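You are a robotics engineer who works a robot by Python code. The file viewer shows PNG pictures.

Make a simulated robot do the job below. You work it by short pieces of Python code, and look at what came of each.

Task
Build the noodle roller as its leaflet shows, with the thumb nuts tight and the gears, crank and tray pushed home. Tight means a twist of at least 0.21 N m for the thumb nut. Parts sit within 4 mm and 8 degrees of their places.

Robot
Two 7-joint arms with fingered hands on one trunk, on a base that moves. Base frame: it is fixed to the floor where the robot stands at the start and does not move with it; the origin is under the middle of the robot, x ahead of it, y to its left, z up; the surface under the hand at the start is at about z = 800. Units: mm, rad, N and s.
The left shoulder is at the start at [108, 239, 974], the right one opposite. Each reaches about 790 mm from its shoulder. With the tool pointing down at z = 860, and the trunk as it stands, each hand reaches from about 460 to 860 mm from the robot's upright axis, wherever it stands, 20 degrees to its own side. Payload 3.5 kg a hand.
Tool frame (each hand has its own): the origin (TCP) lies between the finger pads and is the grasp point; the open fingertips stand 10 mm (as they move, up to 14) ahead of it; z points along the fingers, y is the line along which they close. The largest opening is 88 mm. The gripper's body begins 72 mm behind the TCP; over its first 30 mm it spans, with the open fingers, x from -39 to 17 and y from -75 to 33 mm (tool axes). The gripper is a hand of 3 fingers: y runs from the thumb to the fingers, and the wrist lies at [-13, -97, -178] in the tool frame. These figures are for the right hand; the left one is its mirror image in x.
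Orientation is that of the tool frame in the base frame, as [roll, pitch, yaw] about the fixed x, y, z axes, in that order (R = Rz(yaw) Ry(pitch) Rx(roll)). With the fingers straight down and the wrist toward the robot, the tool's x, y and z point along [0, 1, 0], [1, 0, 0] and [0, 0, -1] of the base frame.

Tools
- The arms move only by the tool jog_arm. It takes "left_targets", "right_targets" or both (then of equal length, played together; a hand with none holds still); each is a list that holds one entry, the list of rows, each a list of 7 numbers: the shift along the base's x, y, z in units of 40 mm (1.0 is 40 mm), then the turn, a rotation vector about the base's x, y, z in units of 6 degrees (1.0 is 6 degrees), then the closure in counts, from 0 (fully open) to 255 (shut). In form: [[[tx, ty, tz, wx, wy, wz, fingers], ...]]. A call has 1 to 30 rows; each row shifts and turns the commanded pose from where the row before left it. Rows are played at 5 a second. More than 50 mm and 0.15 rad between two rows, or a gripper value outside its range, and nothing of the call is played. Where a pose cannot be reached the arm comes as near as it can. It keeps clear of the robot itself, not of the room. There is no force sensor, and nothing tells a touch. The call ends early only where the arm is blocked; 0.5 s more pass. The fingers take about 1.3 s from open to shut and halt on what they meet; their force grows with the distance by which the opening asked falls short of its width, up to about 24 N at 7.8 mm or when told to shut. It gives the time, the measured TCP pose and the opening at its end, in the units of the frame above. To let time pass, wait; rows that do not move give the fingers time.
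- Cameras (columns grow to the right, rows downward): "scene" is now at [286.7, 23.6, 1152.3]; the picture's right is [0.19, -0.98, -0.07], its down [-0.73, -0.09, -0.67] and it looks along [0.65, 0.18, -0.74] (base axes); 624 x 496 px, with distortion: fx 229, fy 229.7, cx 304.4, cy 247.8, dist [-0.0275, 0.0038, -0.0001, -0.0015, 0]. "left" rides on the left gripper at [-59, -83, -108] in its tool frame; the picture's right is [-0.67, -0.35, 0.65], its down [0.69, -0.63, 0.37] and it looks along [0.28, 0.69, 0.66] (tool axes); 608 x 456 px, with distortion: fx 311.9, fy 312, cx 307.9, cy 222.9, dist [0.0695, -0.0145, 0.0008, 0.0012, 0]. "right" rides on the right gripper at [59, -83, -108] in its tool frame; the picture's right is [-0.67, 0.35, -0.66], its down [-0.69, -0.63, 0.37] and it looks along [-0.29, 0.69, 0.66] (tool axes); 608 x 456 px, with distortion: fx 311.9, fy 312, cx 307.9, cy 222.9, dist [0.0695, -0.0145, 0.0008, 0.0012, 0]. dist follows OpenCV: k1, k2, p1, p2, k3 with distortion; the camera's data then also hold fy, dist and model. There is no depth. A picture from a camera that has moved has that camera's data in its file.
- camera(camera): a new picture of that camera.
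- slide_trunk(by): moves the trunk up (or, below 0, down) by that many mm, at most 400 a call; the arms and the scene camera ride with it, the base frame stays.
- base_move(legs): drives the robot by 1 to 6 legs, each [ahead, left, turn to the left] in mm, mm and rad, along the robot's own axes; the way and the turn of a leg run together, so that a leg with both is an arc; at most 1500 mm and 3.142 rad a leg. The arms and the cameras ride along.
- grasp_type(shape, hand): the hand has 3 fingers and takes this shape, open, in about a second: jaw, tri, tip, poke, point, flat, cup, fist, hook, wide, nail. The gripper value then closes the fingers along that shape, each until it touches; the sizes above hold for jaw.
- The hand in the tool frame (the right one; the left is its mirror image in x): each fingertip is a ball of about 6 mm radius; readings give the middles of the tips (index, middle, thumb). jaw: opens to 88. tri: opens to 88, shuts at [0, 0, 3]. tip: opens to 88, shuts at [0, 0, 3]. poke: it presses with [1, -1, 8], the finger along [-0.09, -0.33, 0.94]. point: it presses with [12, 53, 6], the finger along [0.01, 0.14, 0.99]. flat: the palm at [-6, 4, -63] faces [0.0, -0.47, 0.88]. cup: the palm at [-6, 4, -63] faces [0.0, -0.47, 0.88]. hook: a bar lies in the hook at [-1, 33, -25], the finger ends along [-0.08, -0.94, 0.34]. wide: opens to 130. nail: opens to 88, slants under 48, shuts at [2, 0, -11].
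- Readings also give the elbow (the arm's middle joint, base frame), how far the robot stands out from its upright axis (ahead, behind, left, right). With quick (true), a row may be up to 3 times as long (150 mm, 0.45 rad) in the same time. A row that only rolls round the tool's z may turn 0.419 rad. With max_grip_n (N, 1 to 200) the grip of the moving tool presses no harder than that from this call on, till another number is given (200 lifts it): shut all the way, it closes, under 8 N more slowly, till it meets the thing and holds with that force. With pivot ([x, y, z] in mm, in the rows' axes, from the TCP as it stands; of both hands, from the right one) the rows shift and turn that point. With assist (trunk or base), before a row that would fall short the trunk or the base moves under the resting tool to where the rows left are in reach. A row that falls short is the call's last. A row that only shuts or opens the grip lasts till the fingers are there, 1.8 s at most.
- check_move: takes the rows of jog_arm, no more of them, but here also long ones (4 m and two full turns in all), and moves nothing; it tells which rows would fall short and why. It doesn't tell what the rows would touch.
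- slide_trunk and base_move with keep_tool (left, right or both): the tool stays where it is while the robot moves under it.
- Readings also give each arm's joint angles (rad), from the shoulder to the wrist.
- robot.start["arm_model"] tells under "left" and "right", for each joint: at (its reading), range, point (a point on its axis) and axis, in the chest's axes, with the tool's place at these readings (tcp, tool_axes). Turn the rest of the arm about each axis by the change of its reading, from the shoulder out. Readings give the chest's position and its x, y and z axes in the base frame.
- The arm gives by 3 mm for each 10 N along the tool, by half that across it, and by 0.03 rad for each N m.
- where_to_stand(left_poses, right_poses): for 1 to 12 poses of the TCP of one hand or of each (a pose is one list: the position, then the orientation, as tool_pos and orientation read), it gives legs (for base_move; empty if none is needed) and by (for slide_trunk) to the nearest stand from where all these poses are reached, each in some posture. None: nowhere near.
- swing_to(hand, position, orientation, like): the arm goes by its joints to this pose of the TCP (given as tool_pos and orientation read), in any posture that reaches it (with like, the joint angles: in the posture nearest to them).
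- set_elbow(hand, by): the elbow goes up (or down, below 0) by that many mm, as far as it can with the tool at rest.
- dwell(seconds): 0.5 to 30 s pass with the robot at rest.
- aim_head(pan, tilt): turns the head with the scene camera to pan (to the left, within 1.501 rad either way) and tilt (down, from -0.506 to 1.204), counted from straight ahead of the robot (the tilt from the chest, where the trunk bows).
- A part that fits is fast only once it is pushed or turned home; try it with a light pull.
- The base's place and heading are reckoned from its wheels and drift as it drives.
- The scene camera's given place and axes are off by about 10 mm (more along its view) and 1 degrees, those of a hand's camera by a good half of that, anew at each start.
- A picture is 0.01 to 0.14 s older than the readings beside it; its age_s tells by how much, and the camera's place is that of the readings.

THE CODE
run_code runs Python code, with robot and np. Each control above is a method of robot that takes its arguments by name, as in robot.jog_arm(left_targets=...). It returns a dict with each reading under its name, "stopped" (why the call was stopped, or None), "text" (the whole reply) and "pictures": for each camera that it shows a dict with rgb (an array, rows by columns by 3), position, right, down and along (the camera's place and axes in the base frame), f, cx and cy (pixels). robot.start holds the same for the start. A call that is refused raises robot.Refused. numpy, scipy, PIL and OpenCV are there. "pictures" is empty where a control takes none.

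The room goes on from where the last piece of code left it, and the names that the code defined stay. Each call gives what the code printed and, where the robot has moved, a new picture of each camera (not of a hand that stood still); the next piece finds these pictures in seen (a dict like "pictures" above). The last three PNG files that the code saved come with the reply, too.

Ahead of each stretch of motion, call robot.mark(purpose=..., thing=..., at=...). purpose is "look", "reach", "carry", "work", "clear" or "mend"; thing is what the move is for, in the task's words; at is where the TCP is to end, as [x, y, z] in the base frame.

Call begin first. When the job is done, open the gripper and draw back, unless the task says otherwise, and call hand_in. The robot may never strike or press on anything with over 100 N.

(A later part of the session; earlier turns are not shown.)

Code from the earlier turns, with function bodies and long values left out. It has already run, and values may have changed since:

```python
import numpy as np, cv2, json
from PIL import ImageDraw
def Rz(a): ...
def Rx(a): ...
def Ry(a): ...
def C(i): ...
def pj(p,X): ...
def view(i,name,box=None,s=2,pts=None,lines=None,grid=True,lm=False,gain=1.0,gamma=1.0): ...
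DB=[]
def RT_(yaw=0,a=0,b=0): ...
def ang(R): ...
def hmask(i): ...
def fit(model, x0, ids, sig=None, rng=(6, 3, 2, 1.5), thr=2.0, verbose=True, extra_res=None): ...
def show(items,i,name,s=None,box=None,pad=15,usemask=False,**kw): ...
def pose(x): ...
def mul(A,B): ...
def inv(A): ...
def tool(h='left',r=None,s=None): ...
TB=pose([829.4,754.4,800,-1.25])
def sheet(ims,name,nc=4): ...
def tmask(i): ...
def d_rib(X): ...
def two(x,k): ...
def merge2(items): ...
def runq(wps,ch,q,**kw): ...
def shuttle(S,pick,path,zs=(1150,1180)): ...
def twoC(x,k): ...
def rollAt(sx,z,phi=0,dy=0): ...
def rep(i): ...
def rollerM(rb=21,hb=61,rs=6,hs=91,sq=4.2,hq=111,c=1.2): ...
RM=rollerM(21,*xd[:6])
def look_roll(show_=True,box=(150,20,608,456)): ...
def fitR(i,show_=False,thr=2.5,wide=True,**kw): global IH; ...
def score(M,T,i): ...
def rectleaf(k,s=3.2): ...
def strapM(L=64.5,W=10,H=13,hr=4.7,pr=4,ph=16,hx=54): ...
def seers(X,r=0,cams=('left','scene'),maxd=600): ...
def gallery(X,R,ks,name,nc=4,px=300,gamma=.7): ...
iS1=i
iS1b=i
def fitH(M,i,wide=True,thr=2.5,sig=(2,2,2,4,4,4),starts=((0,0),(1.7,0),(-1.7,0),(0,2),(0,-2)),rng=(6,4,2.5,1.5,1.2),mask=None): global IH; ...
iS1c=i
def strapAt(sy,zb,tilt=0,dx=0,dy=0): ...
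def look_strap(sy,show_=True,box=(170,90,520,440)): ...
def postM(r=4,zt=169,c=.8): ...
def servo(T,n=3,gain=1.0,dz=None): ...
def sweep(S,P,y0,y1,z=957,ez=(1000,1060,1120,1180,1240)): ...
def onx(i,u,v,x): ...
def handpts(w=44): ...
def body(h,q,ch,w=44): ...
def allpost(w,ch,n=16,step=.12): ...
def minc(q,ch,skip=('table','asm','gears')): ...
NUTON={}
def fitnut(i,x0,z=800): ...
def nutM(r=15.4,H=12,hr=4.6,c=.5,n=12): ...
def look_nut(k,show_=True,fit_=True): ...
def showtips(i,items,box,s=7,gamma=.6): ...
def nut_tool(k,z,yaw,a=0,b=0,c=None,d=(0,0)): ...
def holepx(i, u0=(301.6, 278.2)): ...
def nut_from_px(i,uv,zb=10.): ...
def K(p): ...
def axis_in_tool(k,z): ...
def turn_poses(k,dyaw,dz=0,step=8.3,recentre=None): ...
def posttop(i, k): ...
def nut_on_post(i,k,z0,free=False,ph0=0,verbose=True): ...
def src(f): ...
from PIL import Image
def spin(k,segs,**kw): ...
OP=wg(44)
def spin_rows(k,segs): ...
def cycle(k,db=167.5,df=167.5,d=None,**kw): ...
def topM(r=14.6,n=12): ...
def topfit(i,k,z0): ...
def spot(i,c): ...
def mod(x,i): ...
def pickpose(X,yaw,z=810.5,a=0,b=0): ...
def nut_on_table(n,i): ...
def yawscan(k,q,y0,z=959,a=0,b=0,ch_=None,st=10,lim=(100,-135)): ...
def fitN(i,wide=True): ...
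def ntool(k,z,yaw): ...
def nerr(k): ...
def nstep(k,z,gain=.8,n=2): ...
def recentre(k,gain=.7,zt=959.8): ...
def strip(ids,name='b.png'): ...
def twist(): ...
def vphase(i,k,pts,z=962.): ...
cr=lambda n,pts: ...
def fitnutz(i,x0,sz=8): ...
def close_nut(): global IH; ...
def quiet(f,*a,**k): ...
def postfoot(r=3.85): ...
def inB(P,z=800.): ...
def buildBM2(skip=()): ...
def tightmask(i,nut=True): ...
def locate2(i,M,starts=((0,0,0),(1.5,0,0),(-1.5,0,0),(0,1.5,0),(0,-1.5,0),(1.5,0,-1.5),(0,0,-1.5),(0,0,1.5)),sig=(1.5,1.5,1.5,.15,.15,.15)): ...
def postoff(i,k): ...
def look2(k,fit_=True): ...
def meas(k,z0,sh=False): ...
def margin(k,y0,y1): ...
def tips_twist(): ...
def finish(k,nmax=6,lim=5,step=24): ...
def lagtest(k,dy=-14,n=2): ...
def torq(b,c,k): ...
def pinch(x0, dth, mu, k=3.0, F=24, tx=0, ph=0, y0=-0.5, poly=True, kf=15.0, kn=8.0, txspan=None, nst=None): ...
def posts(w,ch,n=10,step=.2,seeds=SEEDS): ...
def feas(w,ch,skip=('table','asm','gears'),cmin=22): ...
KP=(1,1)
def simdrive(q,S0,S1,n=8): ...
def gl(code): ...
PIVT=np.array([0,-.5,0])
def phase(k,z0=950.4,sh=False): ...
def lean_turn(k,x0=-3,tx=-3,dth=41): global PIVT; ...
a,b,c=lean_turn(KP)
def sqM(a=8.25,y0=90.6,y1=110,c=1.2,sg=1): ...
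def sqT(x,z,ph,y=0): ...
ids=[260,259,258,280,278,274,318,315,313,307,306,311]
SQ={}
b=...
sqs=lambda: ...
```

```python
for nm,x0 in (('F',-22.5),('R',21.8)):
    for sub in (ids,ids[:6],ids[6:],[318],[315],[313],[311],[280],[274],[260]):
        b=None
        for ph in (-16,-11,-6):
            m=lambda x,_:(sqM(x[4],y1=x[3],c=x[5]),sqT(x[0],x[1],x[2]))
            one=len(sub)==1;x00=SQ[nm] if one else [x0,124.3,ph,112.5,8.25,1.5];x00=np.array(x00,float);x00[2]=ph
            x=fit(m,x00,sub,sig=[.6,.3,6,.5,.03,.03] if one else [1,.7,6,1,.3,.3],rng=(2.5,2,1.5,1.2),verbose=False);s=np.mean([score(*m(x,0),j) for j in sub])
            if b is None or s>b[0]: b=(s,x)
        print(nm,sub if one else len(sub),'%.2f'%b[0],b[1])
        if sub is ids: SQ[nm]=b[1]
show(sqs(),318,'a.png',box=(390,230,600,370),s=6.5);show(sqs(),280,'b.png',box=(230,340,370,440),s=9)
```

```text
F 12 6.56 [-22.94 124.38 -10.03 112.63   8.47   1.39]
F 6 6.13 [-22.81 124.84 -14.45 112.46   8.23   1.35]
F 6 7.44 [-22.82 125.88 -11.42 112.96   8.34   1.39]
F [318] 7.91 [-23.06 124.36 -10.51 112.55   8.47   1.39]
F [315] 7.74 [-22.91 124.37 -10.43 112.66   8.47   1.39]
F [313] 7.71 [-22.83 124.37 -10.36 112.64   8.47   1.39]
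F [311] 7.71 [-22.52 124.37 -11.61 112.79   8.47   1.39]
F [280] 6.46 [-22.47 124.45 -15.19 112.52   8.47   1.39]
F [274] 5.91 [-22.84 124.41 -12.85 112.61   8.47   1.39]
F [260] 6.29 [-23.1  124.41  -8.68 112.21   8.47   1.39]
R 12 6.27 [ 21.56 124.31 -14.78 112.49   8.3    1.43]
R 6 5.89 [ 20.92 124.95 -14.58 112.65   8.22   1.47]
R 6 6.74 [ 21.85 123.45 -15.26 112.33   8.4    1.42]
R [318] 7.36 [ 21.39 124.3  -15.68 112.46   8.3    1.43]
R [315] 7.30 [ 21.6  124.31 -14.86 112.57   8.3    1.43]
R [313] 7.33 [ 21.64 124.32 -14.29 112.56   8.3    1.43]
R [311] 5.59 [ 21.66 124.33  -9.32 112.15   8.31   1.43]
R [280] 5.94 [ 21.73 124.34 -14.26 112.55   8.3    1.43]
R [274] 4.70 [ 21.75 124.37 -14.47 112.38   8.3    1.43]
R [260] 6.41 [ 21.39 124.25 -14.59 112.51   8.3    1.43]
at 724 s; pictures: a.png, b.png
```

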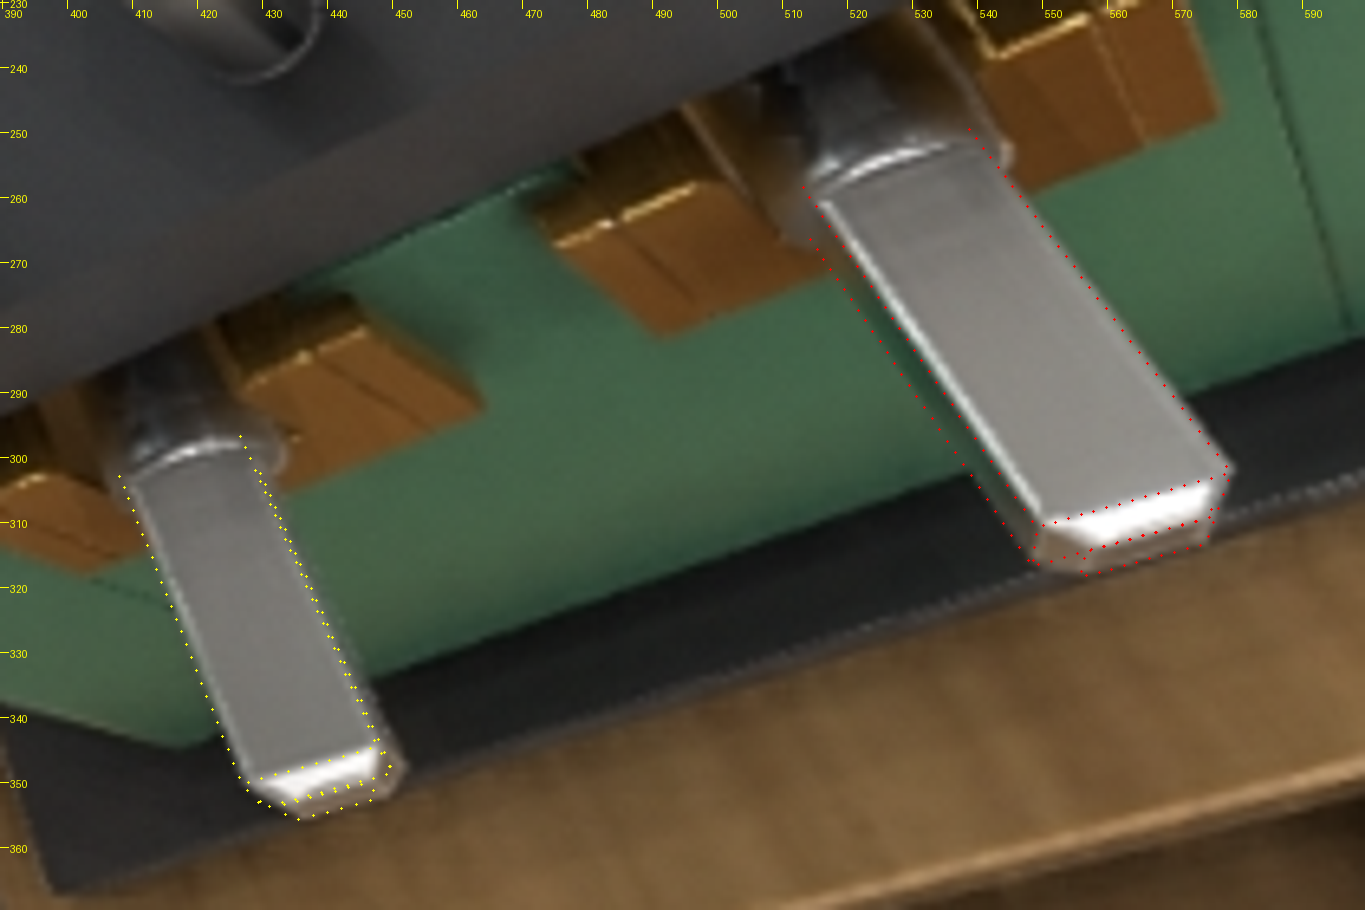

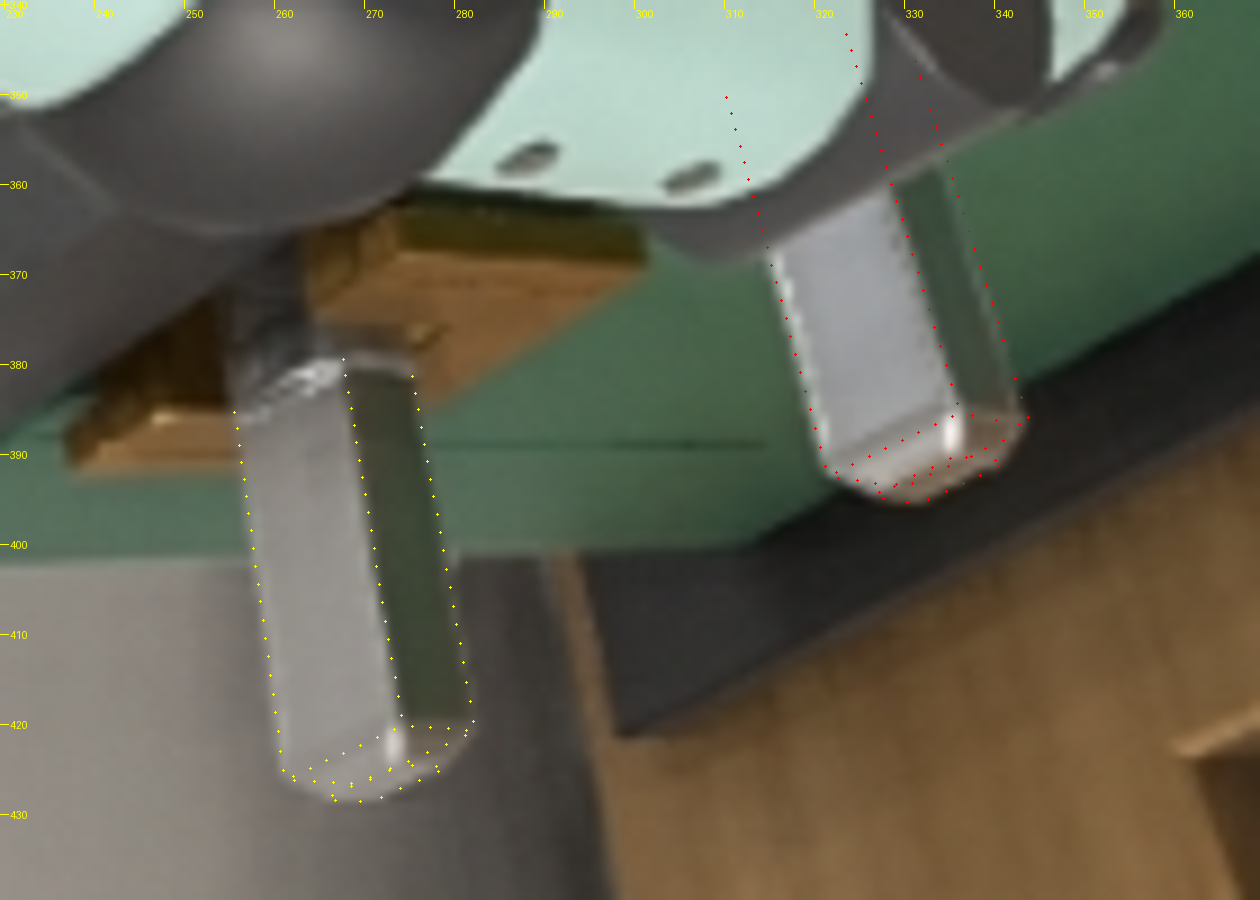

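```python
from scipy.ndimage import map_coordinates
def sqprofile(i,x0,z0=124.3,ys=(97,109),sg=1):
    # profile over the viewing angle round the shaft axis; returns t (mm across, at the axis), colours, view angle, distance
    cam=inv(TB);c=cam[0]+cam[1]@C(i)['position'];d=np.array([c[0]-x0,c[2]-z0]);D=np.linalg.norm(d);d/=D;n=np.array([d[1],-d[0]])
    t=np.arange(-8,8.01,.05);Y=np.linspace(*ys,25)*sg
    P=np.array([[[x0+n[0]*a,y,z0+n[1]*a] for a in t] for y in Y]);U=pj(C(i),(TB[0]+P.reshape(-1,3)@TB[1].T)).reshape(len(Y),len(t),2)
    im=DB[i]['rgb'].astype(float);pr=np.stack([map_coordinates(im[...,k],[U[...,1],U[...,0]],order=3).mean(0) for k in range(3)],1)
    return t,pr,d,n,D
def sqcorners(d,n,D,a,ph,off=0):
    h=a/2;Q=np.array([(Ry(np.radians(ph))@[x,0,z])[[0,2]] for x,z in((h,h),(-h,h),(-h,-h),(h,-h))]);return (Q@n+off)*D/(D-Q@d),Q@d
def plotprof(items,name):
    W=Image.new('RGB',(1500,230*len(items)//2+230*(len(items)%2)),'white');dr=ImageDraw.Draw(W)
    for k,(i,nm,x0,ys) in enumerate(items):
        t,pr,d,n,D=sqprofile(i,x0,ys=ys);ox,oy=750*(k%2),230*(k//2);X=ox+20+(t+8)*44
        for a in range(-8,9): dr.line([ox+20+(a+8)*44,oy+15,ox+20+(a+8)*44,oy+215],fill=(220,220,220));dr.text((ox+17+(a+8)*44,oy+215),str(a),fill='black')
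        for c_,col in enumerate(('red','green','blue')): dr.line(list(zip(X,oy+215-pr[:,c_]*.8)),fill=col)
        g=np.linalg.norm(np.gradient(pr,axis=0),axis=1);dr.line(list(zip(X,oy+215-g/g.max()*100)),fill='black')
        pk=[round(t[j],2) for j in range(2,len(t)-2) if g[j]==g[max(0,j-6):j+7].max() and g[j]>.12*g.max()]
        dr.text((ox+20,oy+2),'%d %s view %.1f D %.0f'%(i,nm,np.degrees(np.arctan2(d[0],d[1])),D),fill='black');print(i,nm,'view %.1f D %.0f'%(np.degrees(np.arctan2(d[0],d[1])),D),[float(a) for a in pk])
    W.save(name)
from PIL import ImageDraw
plotprof([(318,'F',-22.6,(96,109)),(318,'R',21.8,(96,109)),(311,'F',-22.6,(96,109)),(311,'R',21.8,(96,109)),(280,'F',-22.6,(102,109)),(280,'R',21.8,(96,109)),(260,'F',-22.6,(100,109)),(260,'R',21.8,(94,109)),(274,'F',-22.6,(102,109)),(274,'R',21.8,(100,109))],'a.png')
```

```text
318 F view -0.4 D 140 [-5.5, 2.5, 3.0]
318 R view -18.0 D 147 [-5.4, -4.5, -3.85, 3.35, 4.0]
311 F view -10.0 D 143 [-7.75, -5.5, -4.4, -3.6, 3.8, 4.3]
311 R view -26.3 D 157 [-5.2, -4.65, -3.0, -2.4, 4.65, 5.3]
280 F view -35.0 D 172 [-5.8, -5.1, -2.35, 4.75, 5.55]
280 R view -45.5 D 200 [-5.6, -1.45, 4.9, 5.7]
260 F view -30.3 D 164 [-5.0, -2.9, 4.45, 5.15]
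260 R view -41.9 D 191 [-5.85, -2.2, 4.4, 5.15, 7.15]
274 F view -39.4 D 182 [-5.8, -5.05, -2.0, 4.85, 5.7]
274 R view -48.6 D 213 [-5.6, -1.25, 5.85]
at 724 s; pictures: a.png
```

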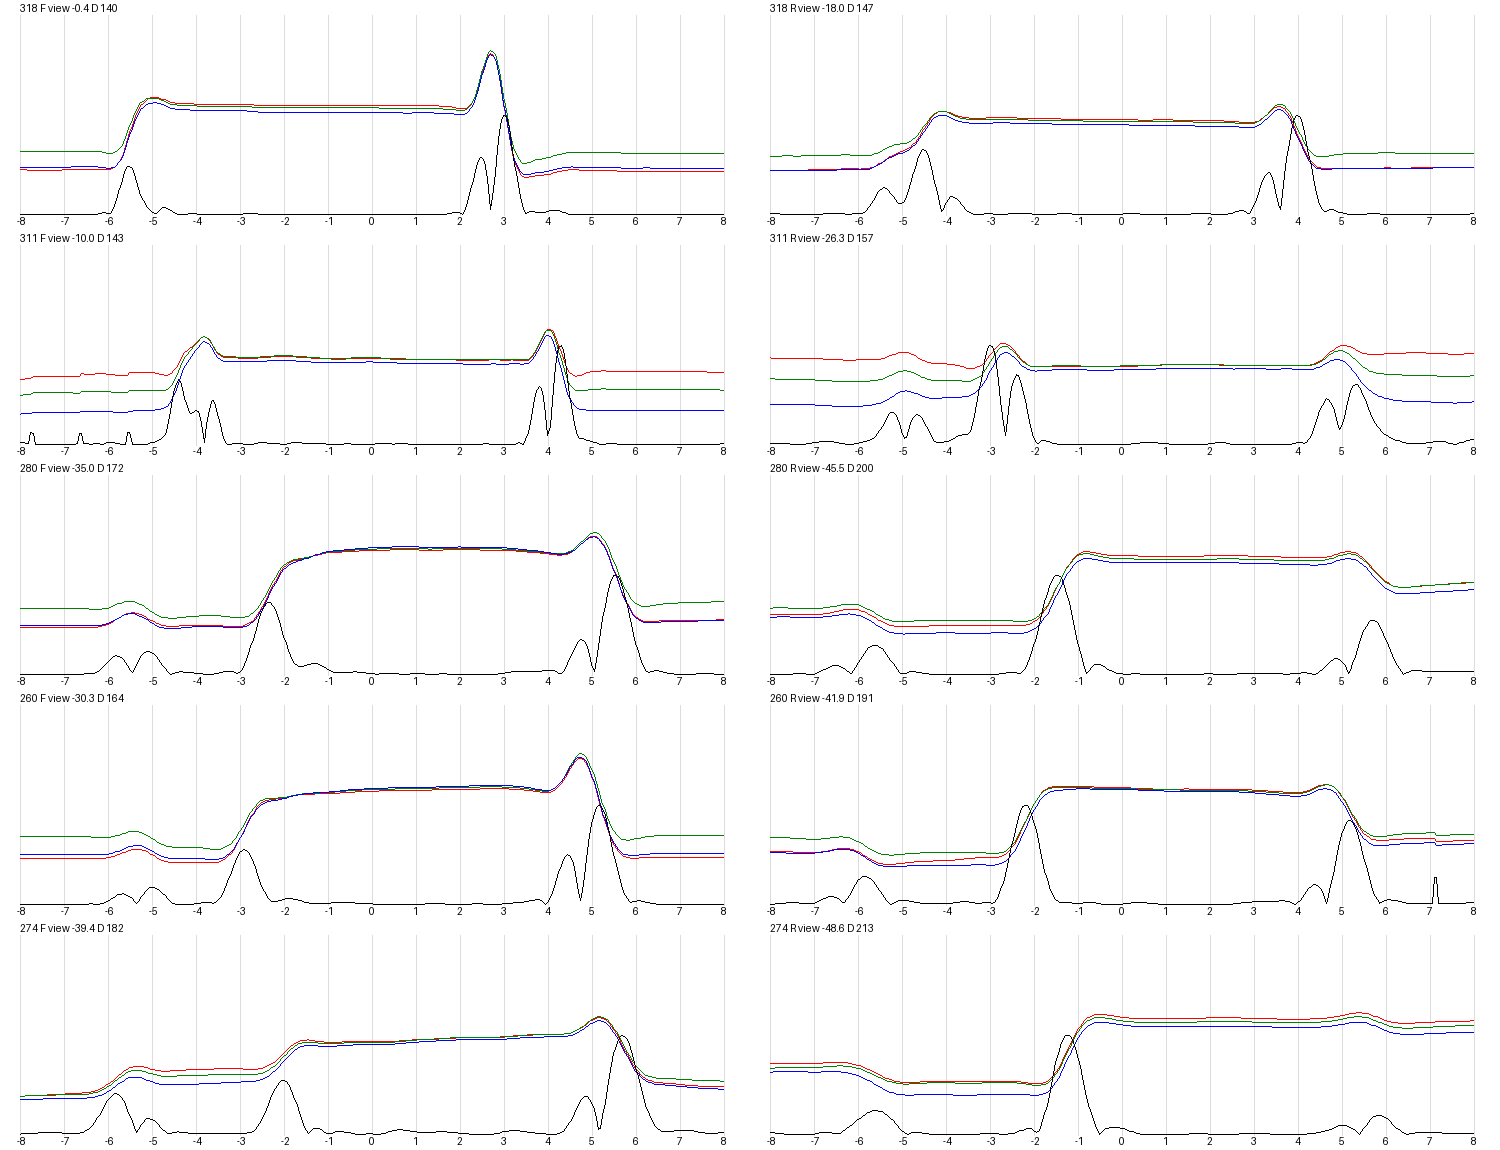

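```python
SQ['F']=np.array([-22.7,124.3,-10.7,112.5,8.15,1.4]);SQ['R']=np.array([21.8,124.3,-9.6,112.5,8.15,1.4])
XA=np.array([614.7,850.4,825.5]);XB=np.array([676.7,865.4,825.5])
for X_ in (XA,XB):
    s_=seers(X_,r=15,maxd=420);print([(a[1],float(a[0]),int(np.degrees(np.arctan2(*(C(a[1])['position']-X_)[[1,0]]))),int(np.degrees(np.arcsin((C(a[1])['position']-X_)[2]/np.linalg.norm(C(a[1])['position']-X_))))) for a in s_[:30]])
print(iS1,iS1b,iS1c)
```

```text
[(150, 0.31, 142, 72), (151, 0.31, 142, 72), (149, 0.54, 138, 78), (87, 1.09, 72, 53), (82, 1.17, -149, 13), (78, 1.2, 175, 54), (95, 1.33, 179, 42)]
[(251, 0.97, -48, 53), (261, 0.98, -46, 52), (262, 0.98, -46, 52), (249, 1.0, -48, 53), (250, 1.0, -48, 53), (248, 1.02, -47, 54), (87, 1.04, 90, 57), (247, 1.04, -47, 55), (198, 1.2, -75, 39), (179, 1.21, -77, 40), (180, 1.21, -77, 40), (185, 1.21, -76, 39), (178, 1.22, -77, 40), (199, 1.22, -76, 38), (200, 1.22, -75, 38), (177, 1.23, -77, 41), (176, 1.24, -77, 41), (175, 1.25, -77, 41), (78, 1.33, 179, 47), (174, 1.33, -77, 46)]
149 150 151
at 724 s; pictures: none, as the robot has not moved
```

```python
gallery(XA,38,[150,149,87,82,78,95],'a.png',nc=3,px=520,gamma=.6)
gallery(XB,38,[251,261,87,198,78,95],'b.png',nc=3,px=520,gamma=.6)
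Image.fromarray(DB[150]['rgb']).resize((1216,912),Image.BICUBIC).save('c.png')
```

```text
at 724 s; pictures: a.png, b.png, c.png
```

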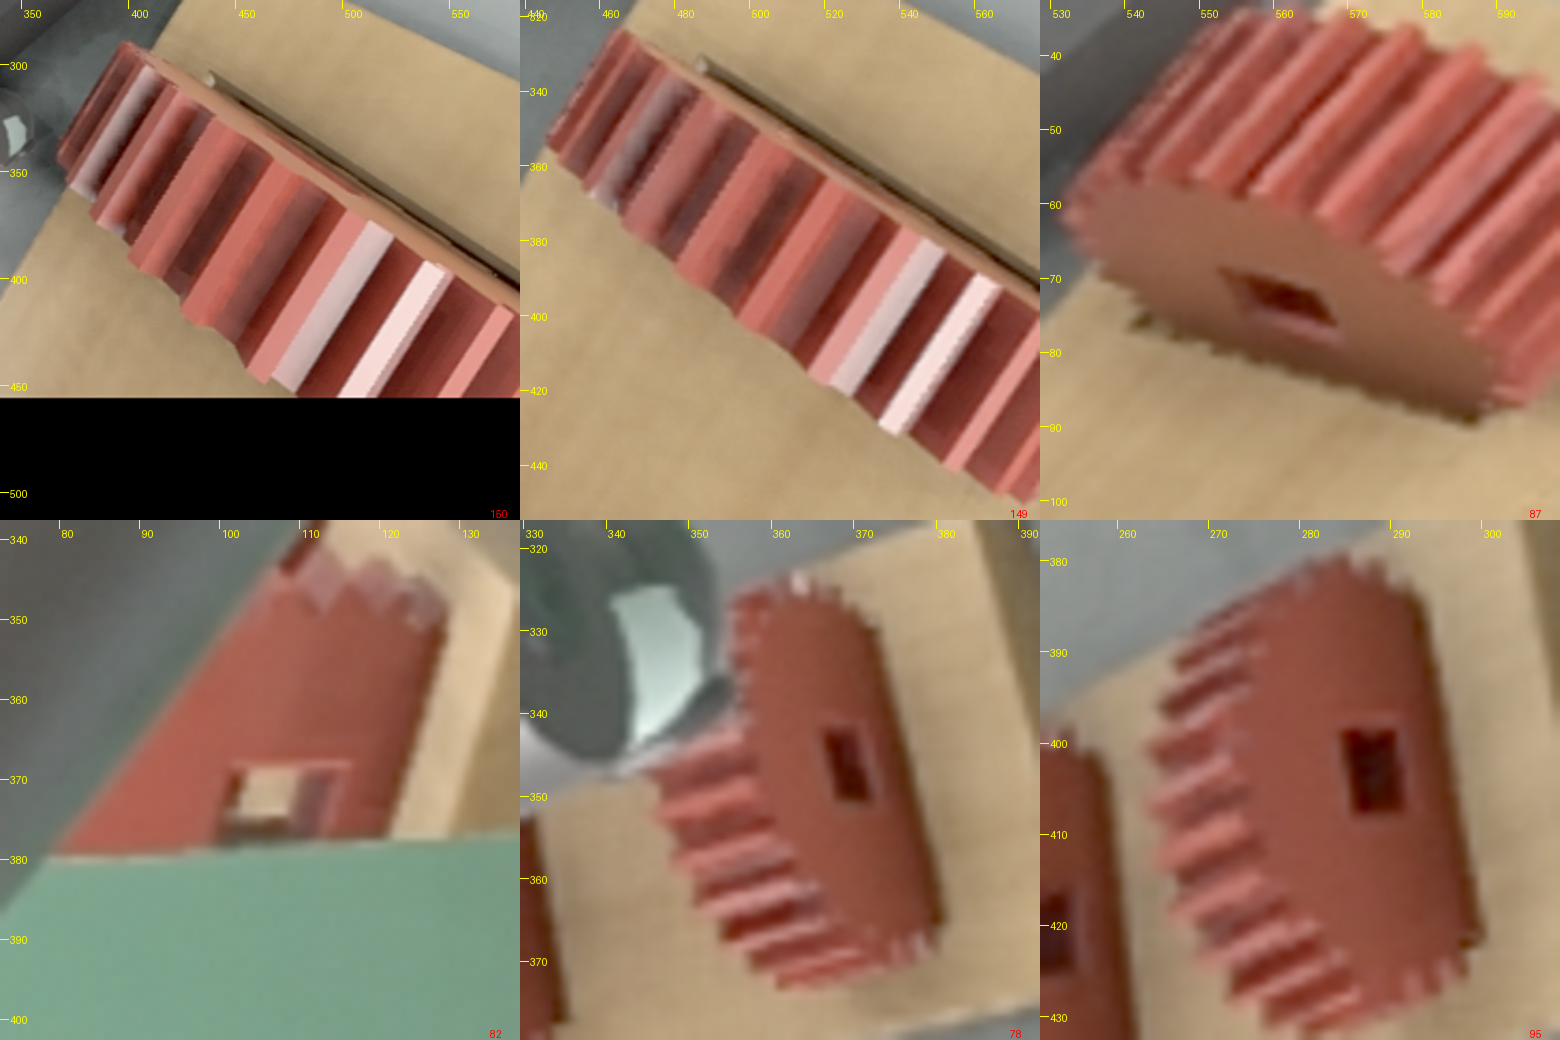

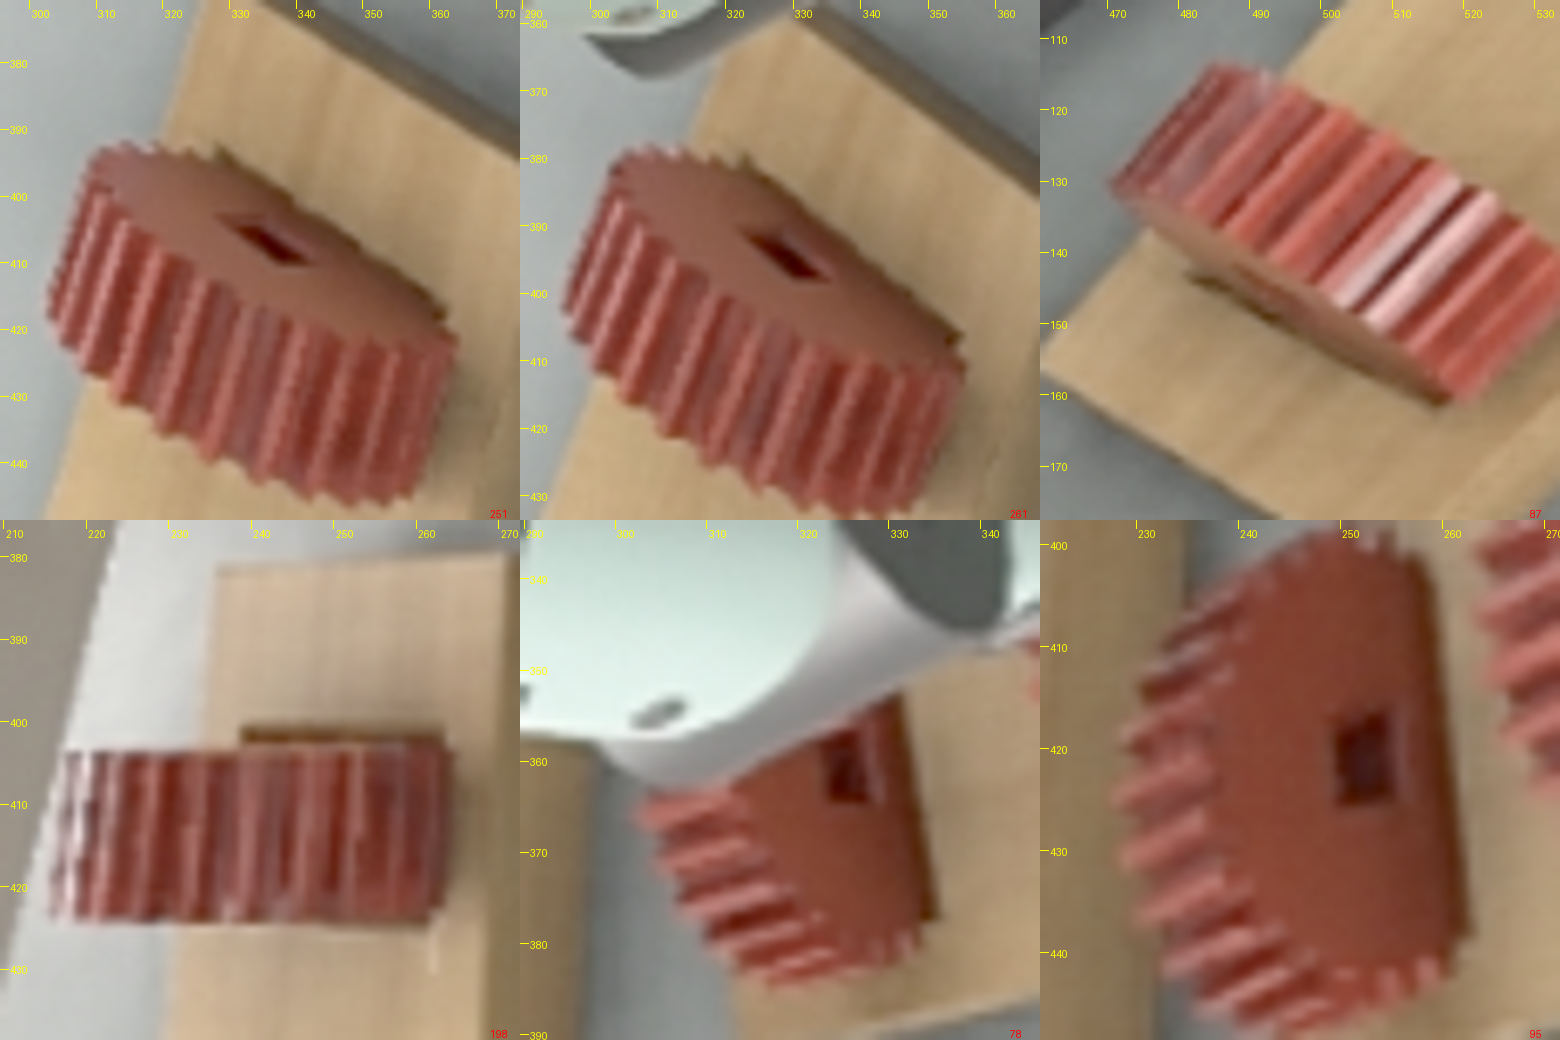

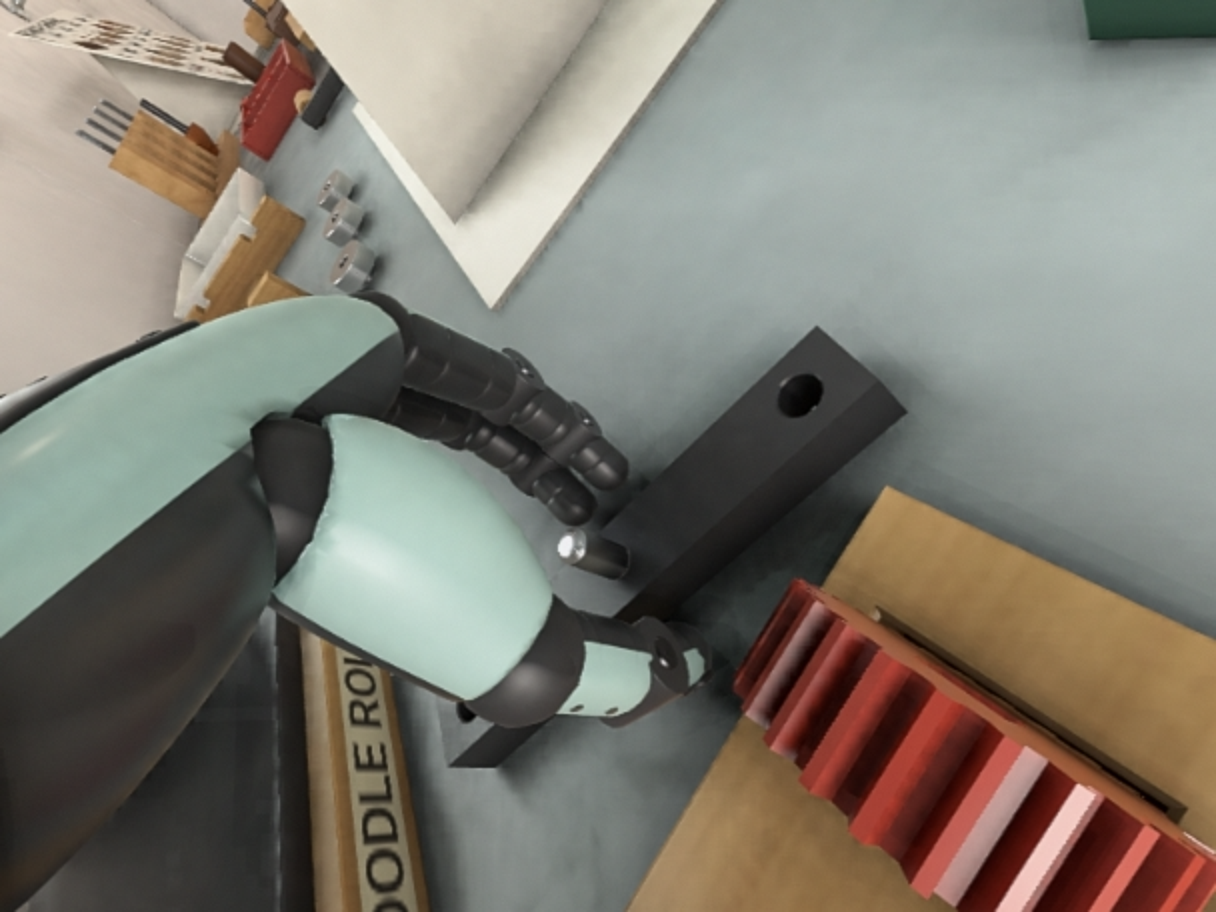

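```python
def gearT(c,yaw,ph=0,tilt=0):
    # gear frame: y along the axis, z up at phase 0
    return (np.array(c,float),Rz(np.radians(yaw-90))@Rx(np.radians(tilt))@Ry(np.radians(ph)))
def samp(i,P):
    U=pj(C(i),P.reshape(-1,3)).reshape(*P.shape[:-1],2);im=DB[i]['rgb'].astype(float)
    return np.stack([map_coordinates(im[...,k],[U[...,1],U[...,0]],order=3,cval=0) for k in range(3)],-1).clip(0,255)
def faceview(i,T,y,R_=32,s=8,gamma=.6):
    a=np.arange(-R_,R_,1/s);X,Z=np.meshgrid(a,-a);P=T[0]+np.stack([X,0*X+y,Z],-1)@T[1].T
    im=Image.fromarray((255*(samp(i,P)/255)**gamma).astype(np.uint8));dr=ImageDraw.Draw(im);c=R_*s
    for r in (24,): 
        for t in np.linspace(0,2*np.pi,90): dr.point((c+r*s*np.cos(t),c+r*s*np.sin(t)),fill='yellow')
    dr.line([c-4,c,c+4,c],fill='cyan');dr.line([c,c-4,c,c+4],fill='cyan');dr.text((4,4),'%d y=%g'%(i,y),fill='yellow');return im
def unwrap(i,T,r=24,a0=-110,a1=110,s=5,Y=16,gamma=.6):
    A,Yy=np.meshgrid(np.radians(np.arange(a0,a1,1/s)),np.arange(Y,-Y,-1/8));P=T[0]+np.stack([r*np.sin(A),Yy,r*np.cos(A)],-1)@T[1].T
    im=Image.fromarray((255*(samp(i,P)/255)**gamma).astype(np.uint8));dr=ImageDraw.Draw(im)
    for a in range(int(np.ceil(a0/10))*10,a1,10): dr.line([(a-a0)*s,0,(a-a0)*s,8],fill='yellow');dr.text(((a-a0)*s+2,8),str(a),fill='yellow')
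    for y in (-10,0,10): dr.line([0,(Y-y)*8,14,(Y-y)*8],fill='cyan')
    dr.text((20,240),str(i),fill='yellow');return im
TA_=gearT(XA,13.6);TB_=gearT(XB,13.6)
sheet([faceview(95,TA_,-10),faceview(95,TB_,-10),faceview(82,TA_,-10),faceview(87,TA_,10),faceview(251,TB_,10),faceview(78,TA_,-10)],'a.png',3)
sheet([unwrap(150,TA_),unwrap(149,TA_),unwrap(87,TA_),unwrap(87,TB_),unwrap(251,TB_),unwrap(198,TB_)],'b.png',1)
```

```text
at 724 s; pictures: a.png, b.png
```

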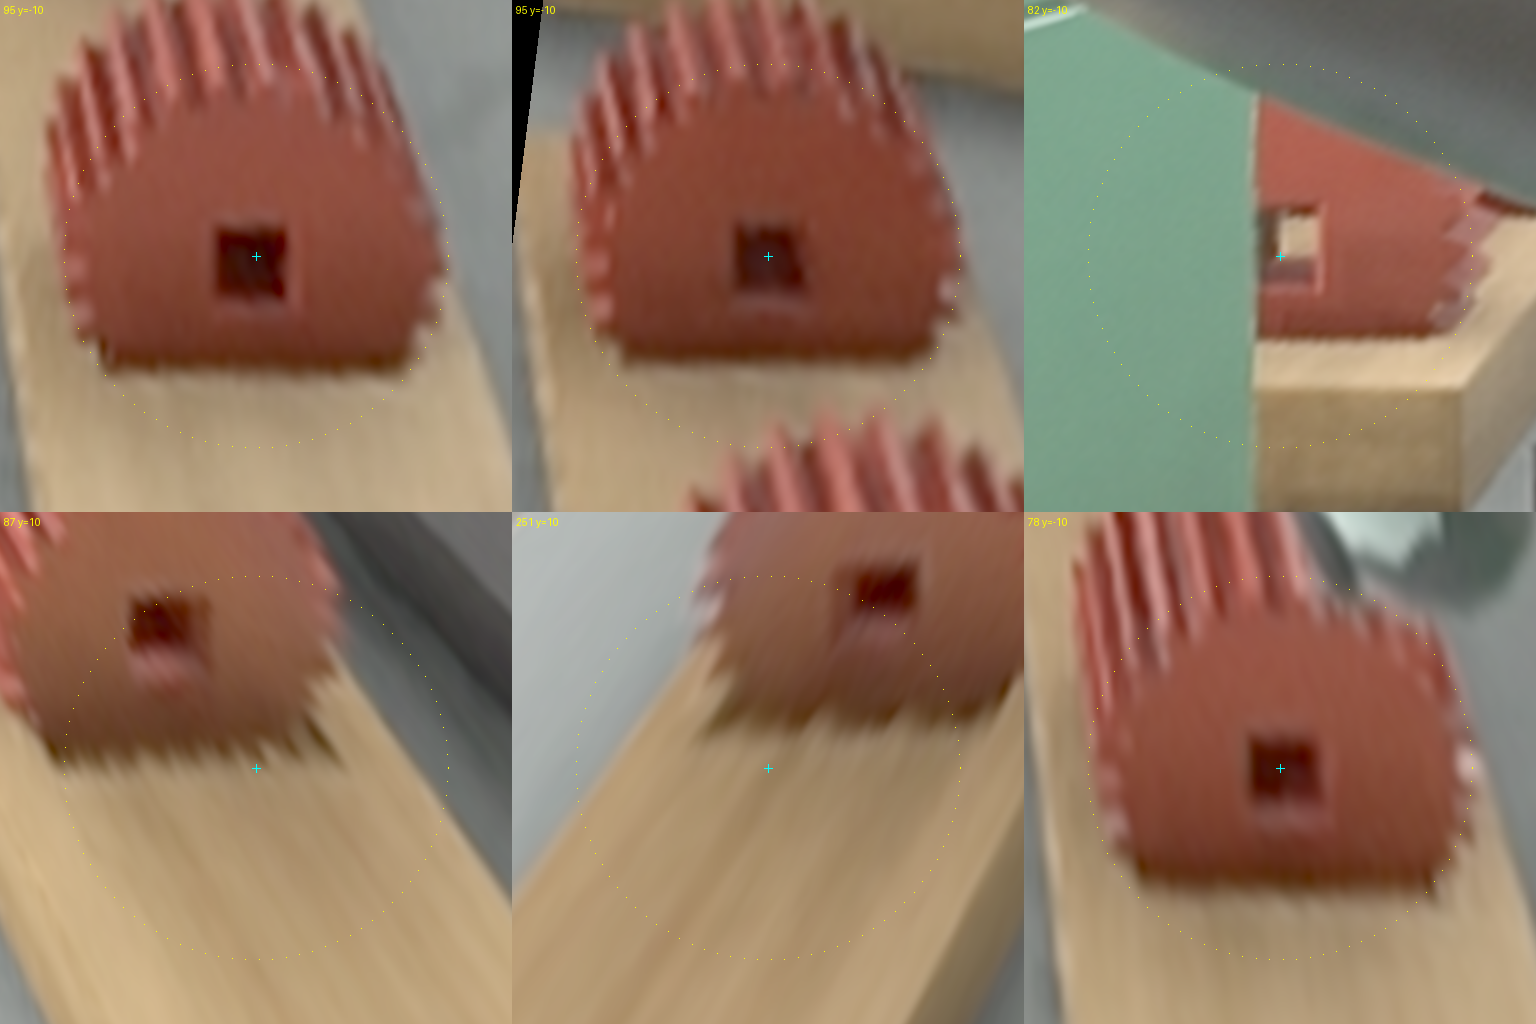

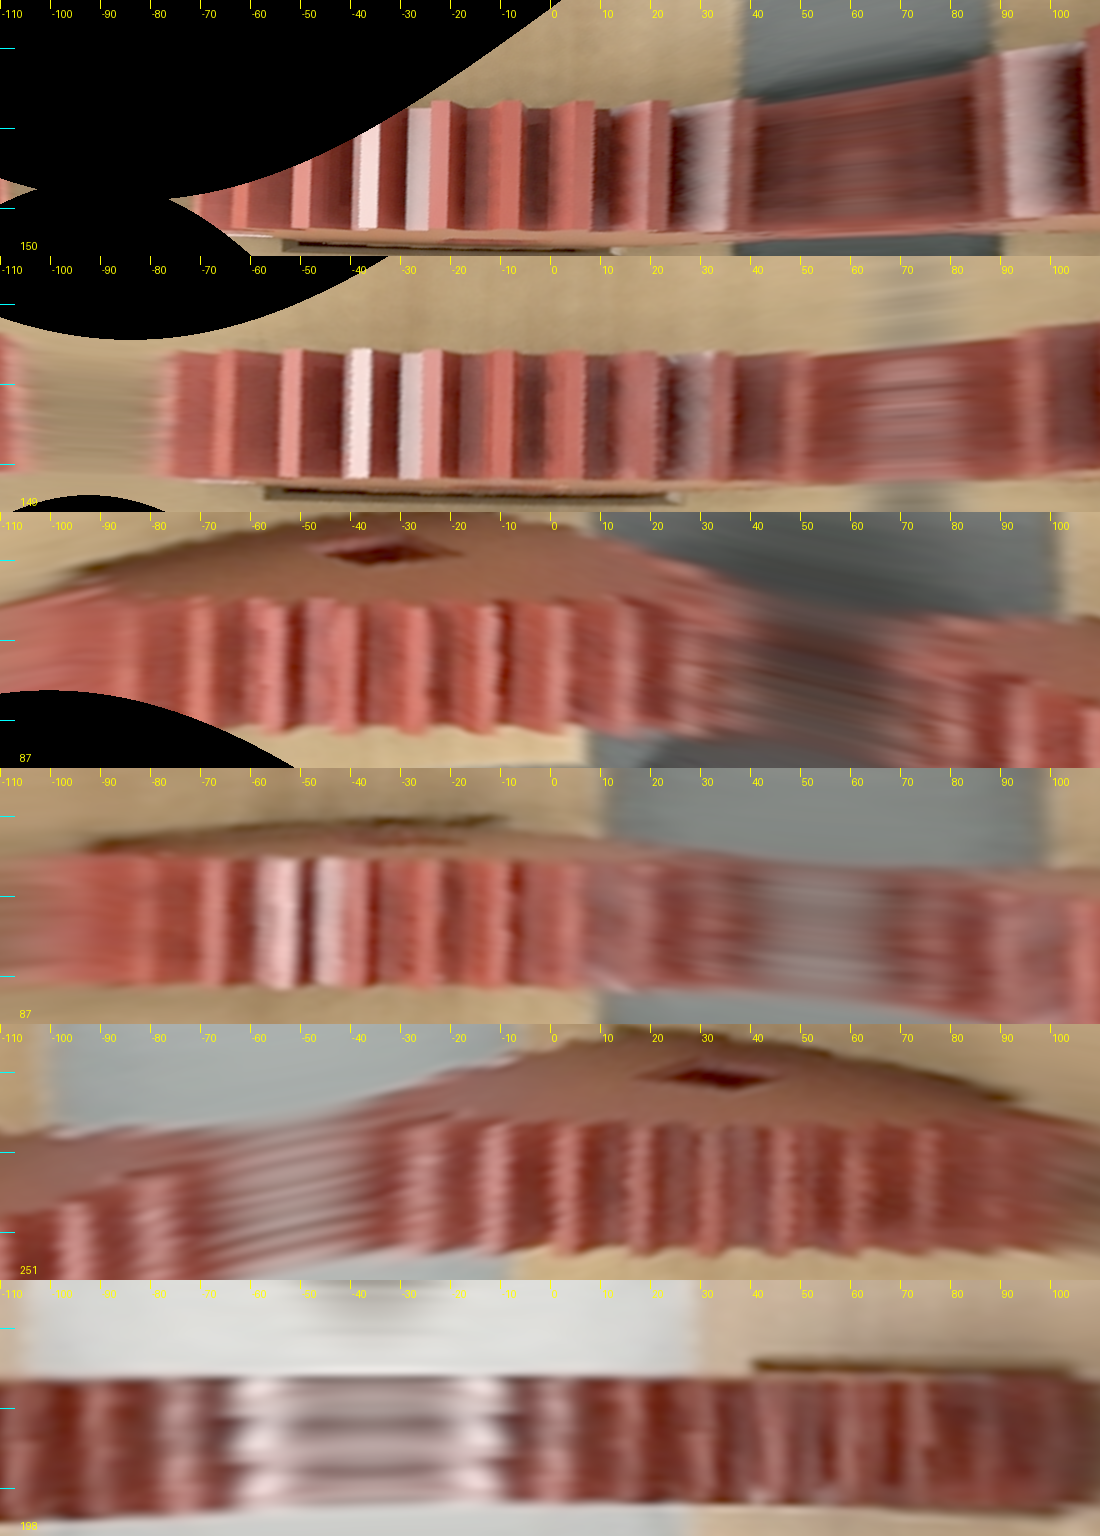

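```python
def gearM(N=24,ro=23.3,ri=20.6,w=16,tw=3.6,bw=10.5,a=9.,ch=1.,tph=0,faces=True,hole=True,lines=True):
    E=[];P=lambda r,t,y:[r*np.sin(np.radians(t)),y,r*np.cos(np.radians(t))]
    for n in range(N):
        t=tph+n*360/N
        if lines:
            for s in(-1,1): E.append(np.array([P(ro,t+s*tw/2,-w/2),P(ro,t+s*tw/2,w/2)]))
        if faces:
            pr=[(ri,t-bw/2),(ro,t-tw/2),(ro,t+tw/2),(ri,t+bw/2)]
            for y in(-w/2,w/2):
                for (r1,t1),(r2,t2) in zip(pr[:-1],pr[1:]): E.append(np.array([P(r1,t1,y),P(r2,t2,y)]))
    if hole:
        for y,h in((-w/2,a/2+ch),(w/2,a/2+ch)):
            cs=[(h,h),(-h,h),(-h,-h),(h,-h)]
            for n in range(4): E.append(np.array([[cs[n][0],y,cs[n][1]],[cs[(n+1)%4][0],y,cs[(n+1)%4][1]]]))
    return dict(E=E,cyl=[],box=[],occ=[([0,-w/2+.05,0],[0,w/2-.05,0],ri+1.2)])
def tipangles(i,T,r,y0,y1,a0,a1):
    A,Yy=np.meshgrid(np.radians(np.arange(a0,a1,.1)),np.linspace(y0,y1,15));P=T[0]+np.stack([r*np.sin(A),Yy,r*np.cos(A)],-1)@T[1].T
    return np.arange(a0,a1,.1),samp(i,P).mean(0)
XA=XA-3.6*np.array([np.cos(.237),np.sin(.237),0]);XB=XB-4*np.array([np.cos(.237),np.sin(.237),0])
for N in (24,25,26):
  b=None
  for tp in np.arange(0,15,3.):
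    m=lambda x,_:(gearM(N,x[5],x[5]-2.7,x[6],x[7],faces=False,hole=True),gearT(x[:3],x[3],x[4]))
    m=lambda x,_:(gearM(N,x[5],x[5]-2.7,x[6],x[7],tph=x[8],faces=True),gearT(x[:3],x[3],x[4]))
    sub=[150,149,87,78,95]
    x=fit(m,[*XA[:2],824.5,13.6,0,23.4,16,3.8,tp],sub,sig=[2,2,2,2,3,1,1,1,5],rng=(3,2,1.5,1.2),verbose=False);s=np.mean([score(*m(x,0),j) for j in sub])
    if b is None or s>b[0]: b=(s,x,m(x,0))
  print(N,b[0],b[1])
  if N==24: bA=b
show([bA[2]],149,'a.png',s=7);show([bA[2]],150,'b.png',s=4.5);show([bA[2]],95,'c.png',s=12)
```

```text
24 4.641091537475586 [611.26 849.54 823.31  12.92   0.15  23.35  16.17   1.97   9.36]
25 4.6117262840271 [611.   849.69 825.96  12.67  -0.17  22.99  16.05   3.26   2.59]
26 4.507779741287232 [610.93 849.72 826.23  12.9   -0.09  22.94  16.01   3.16   0.19]
at 724 s; pictures: a.png, b.png, c.png
```

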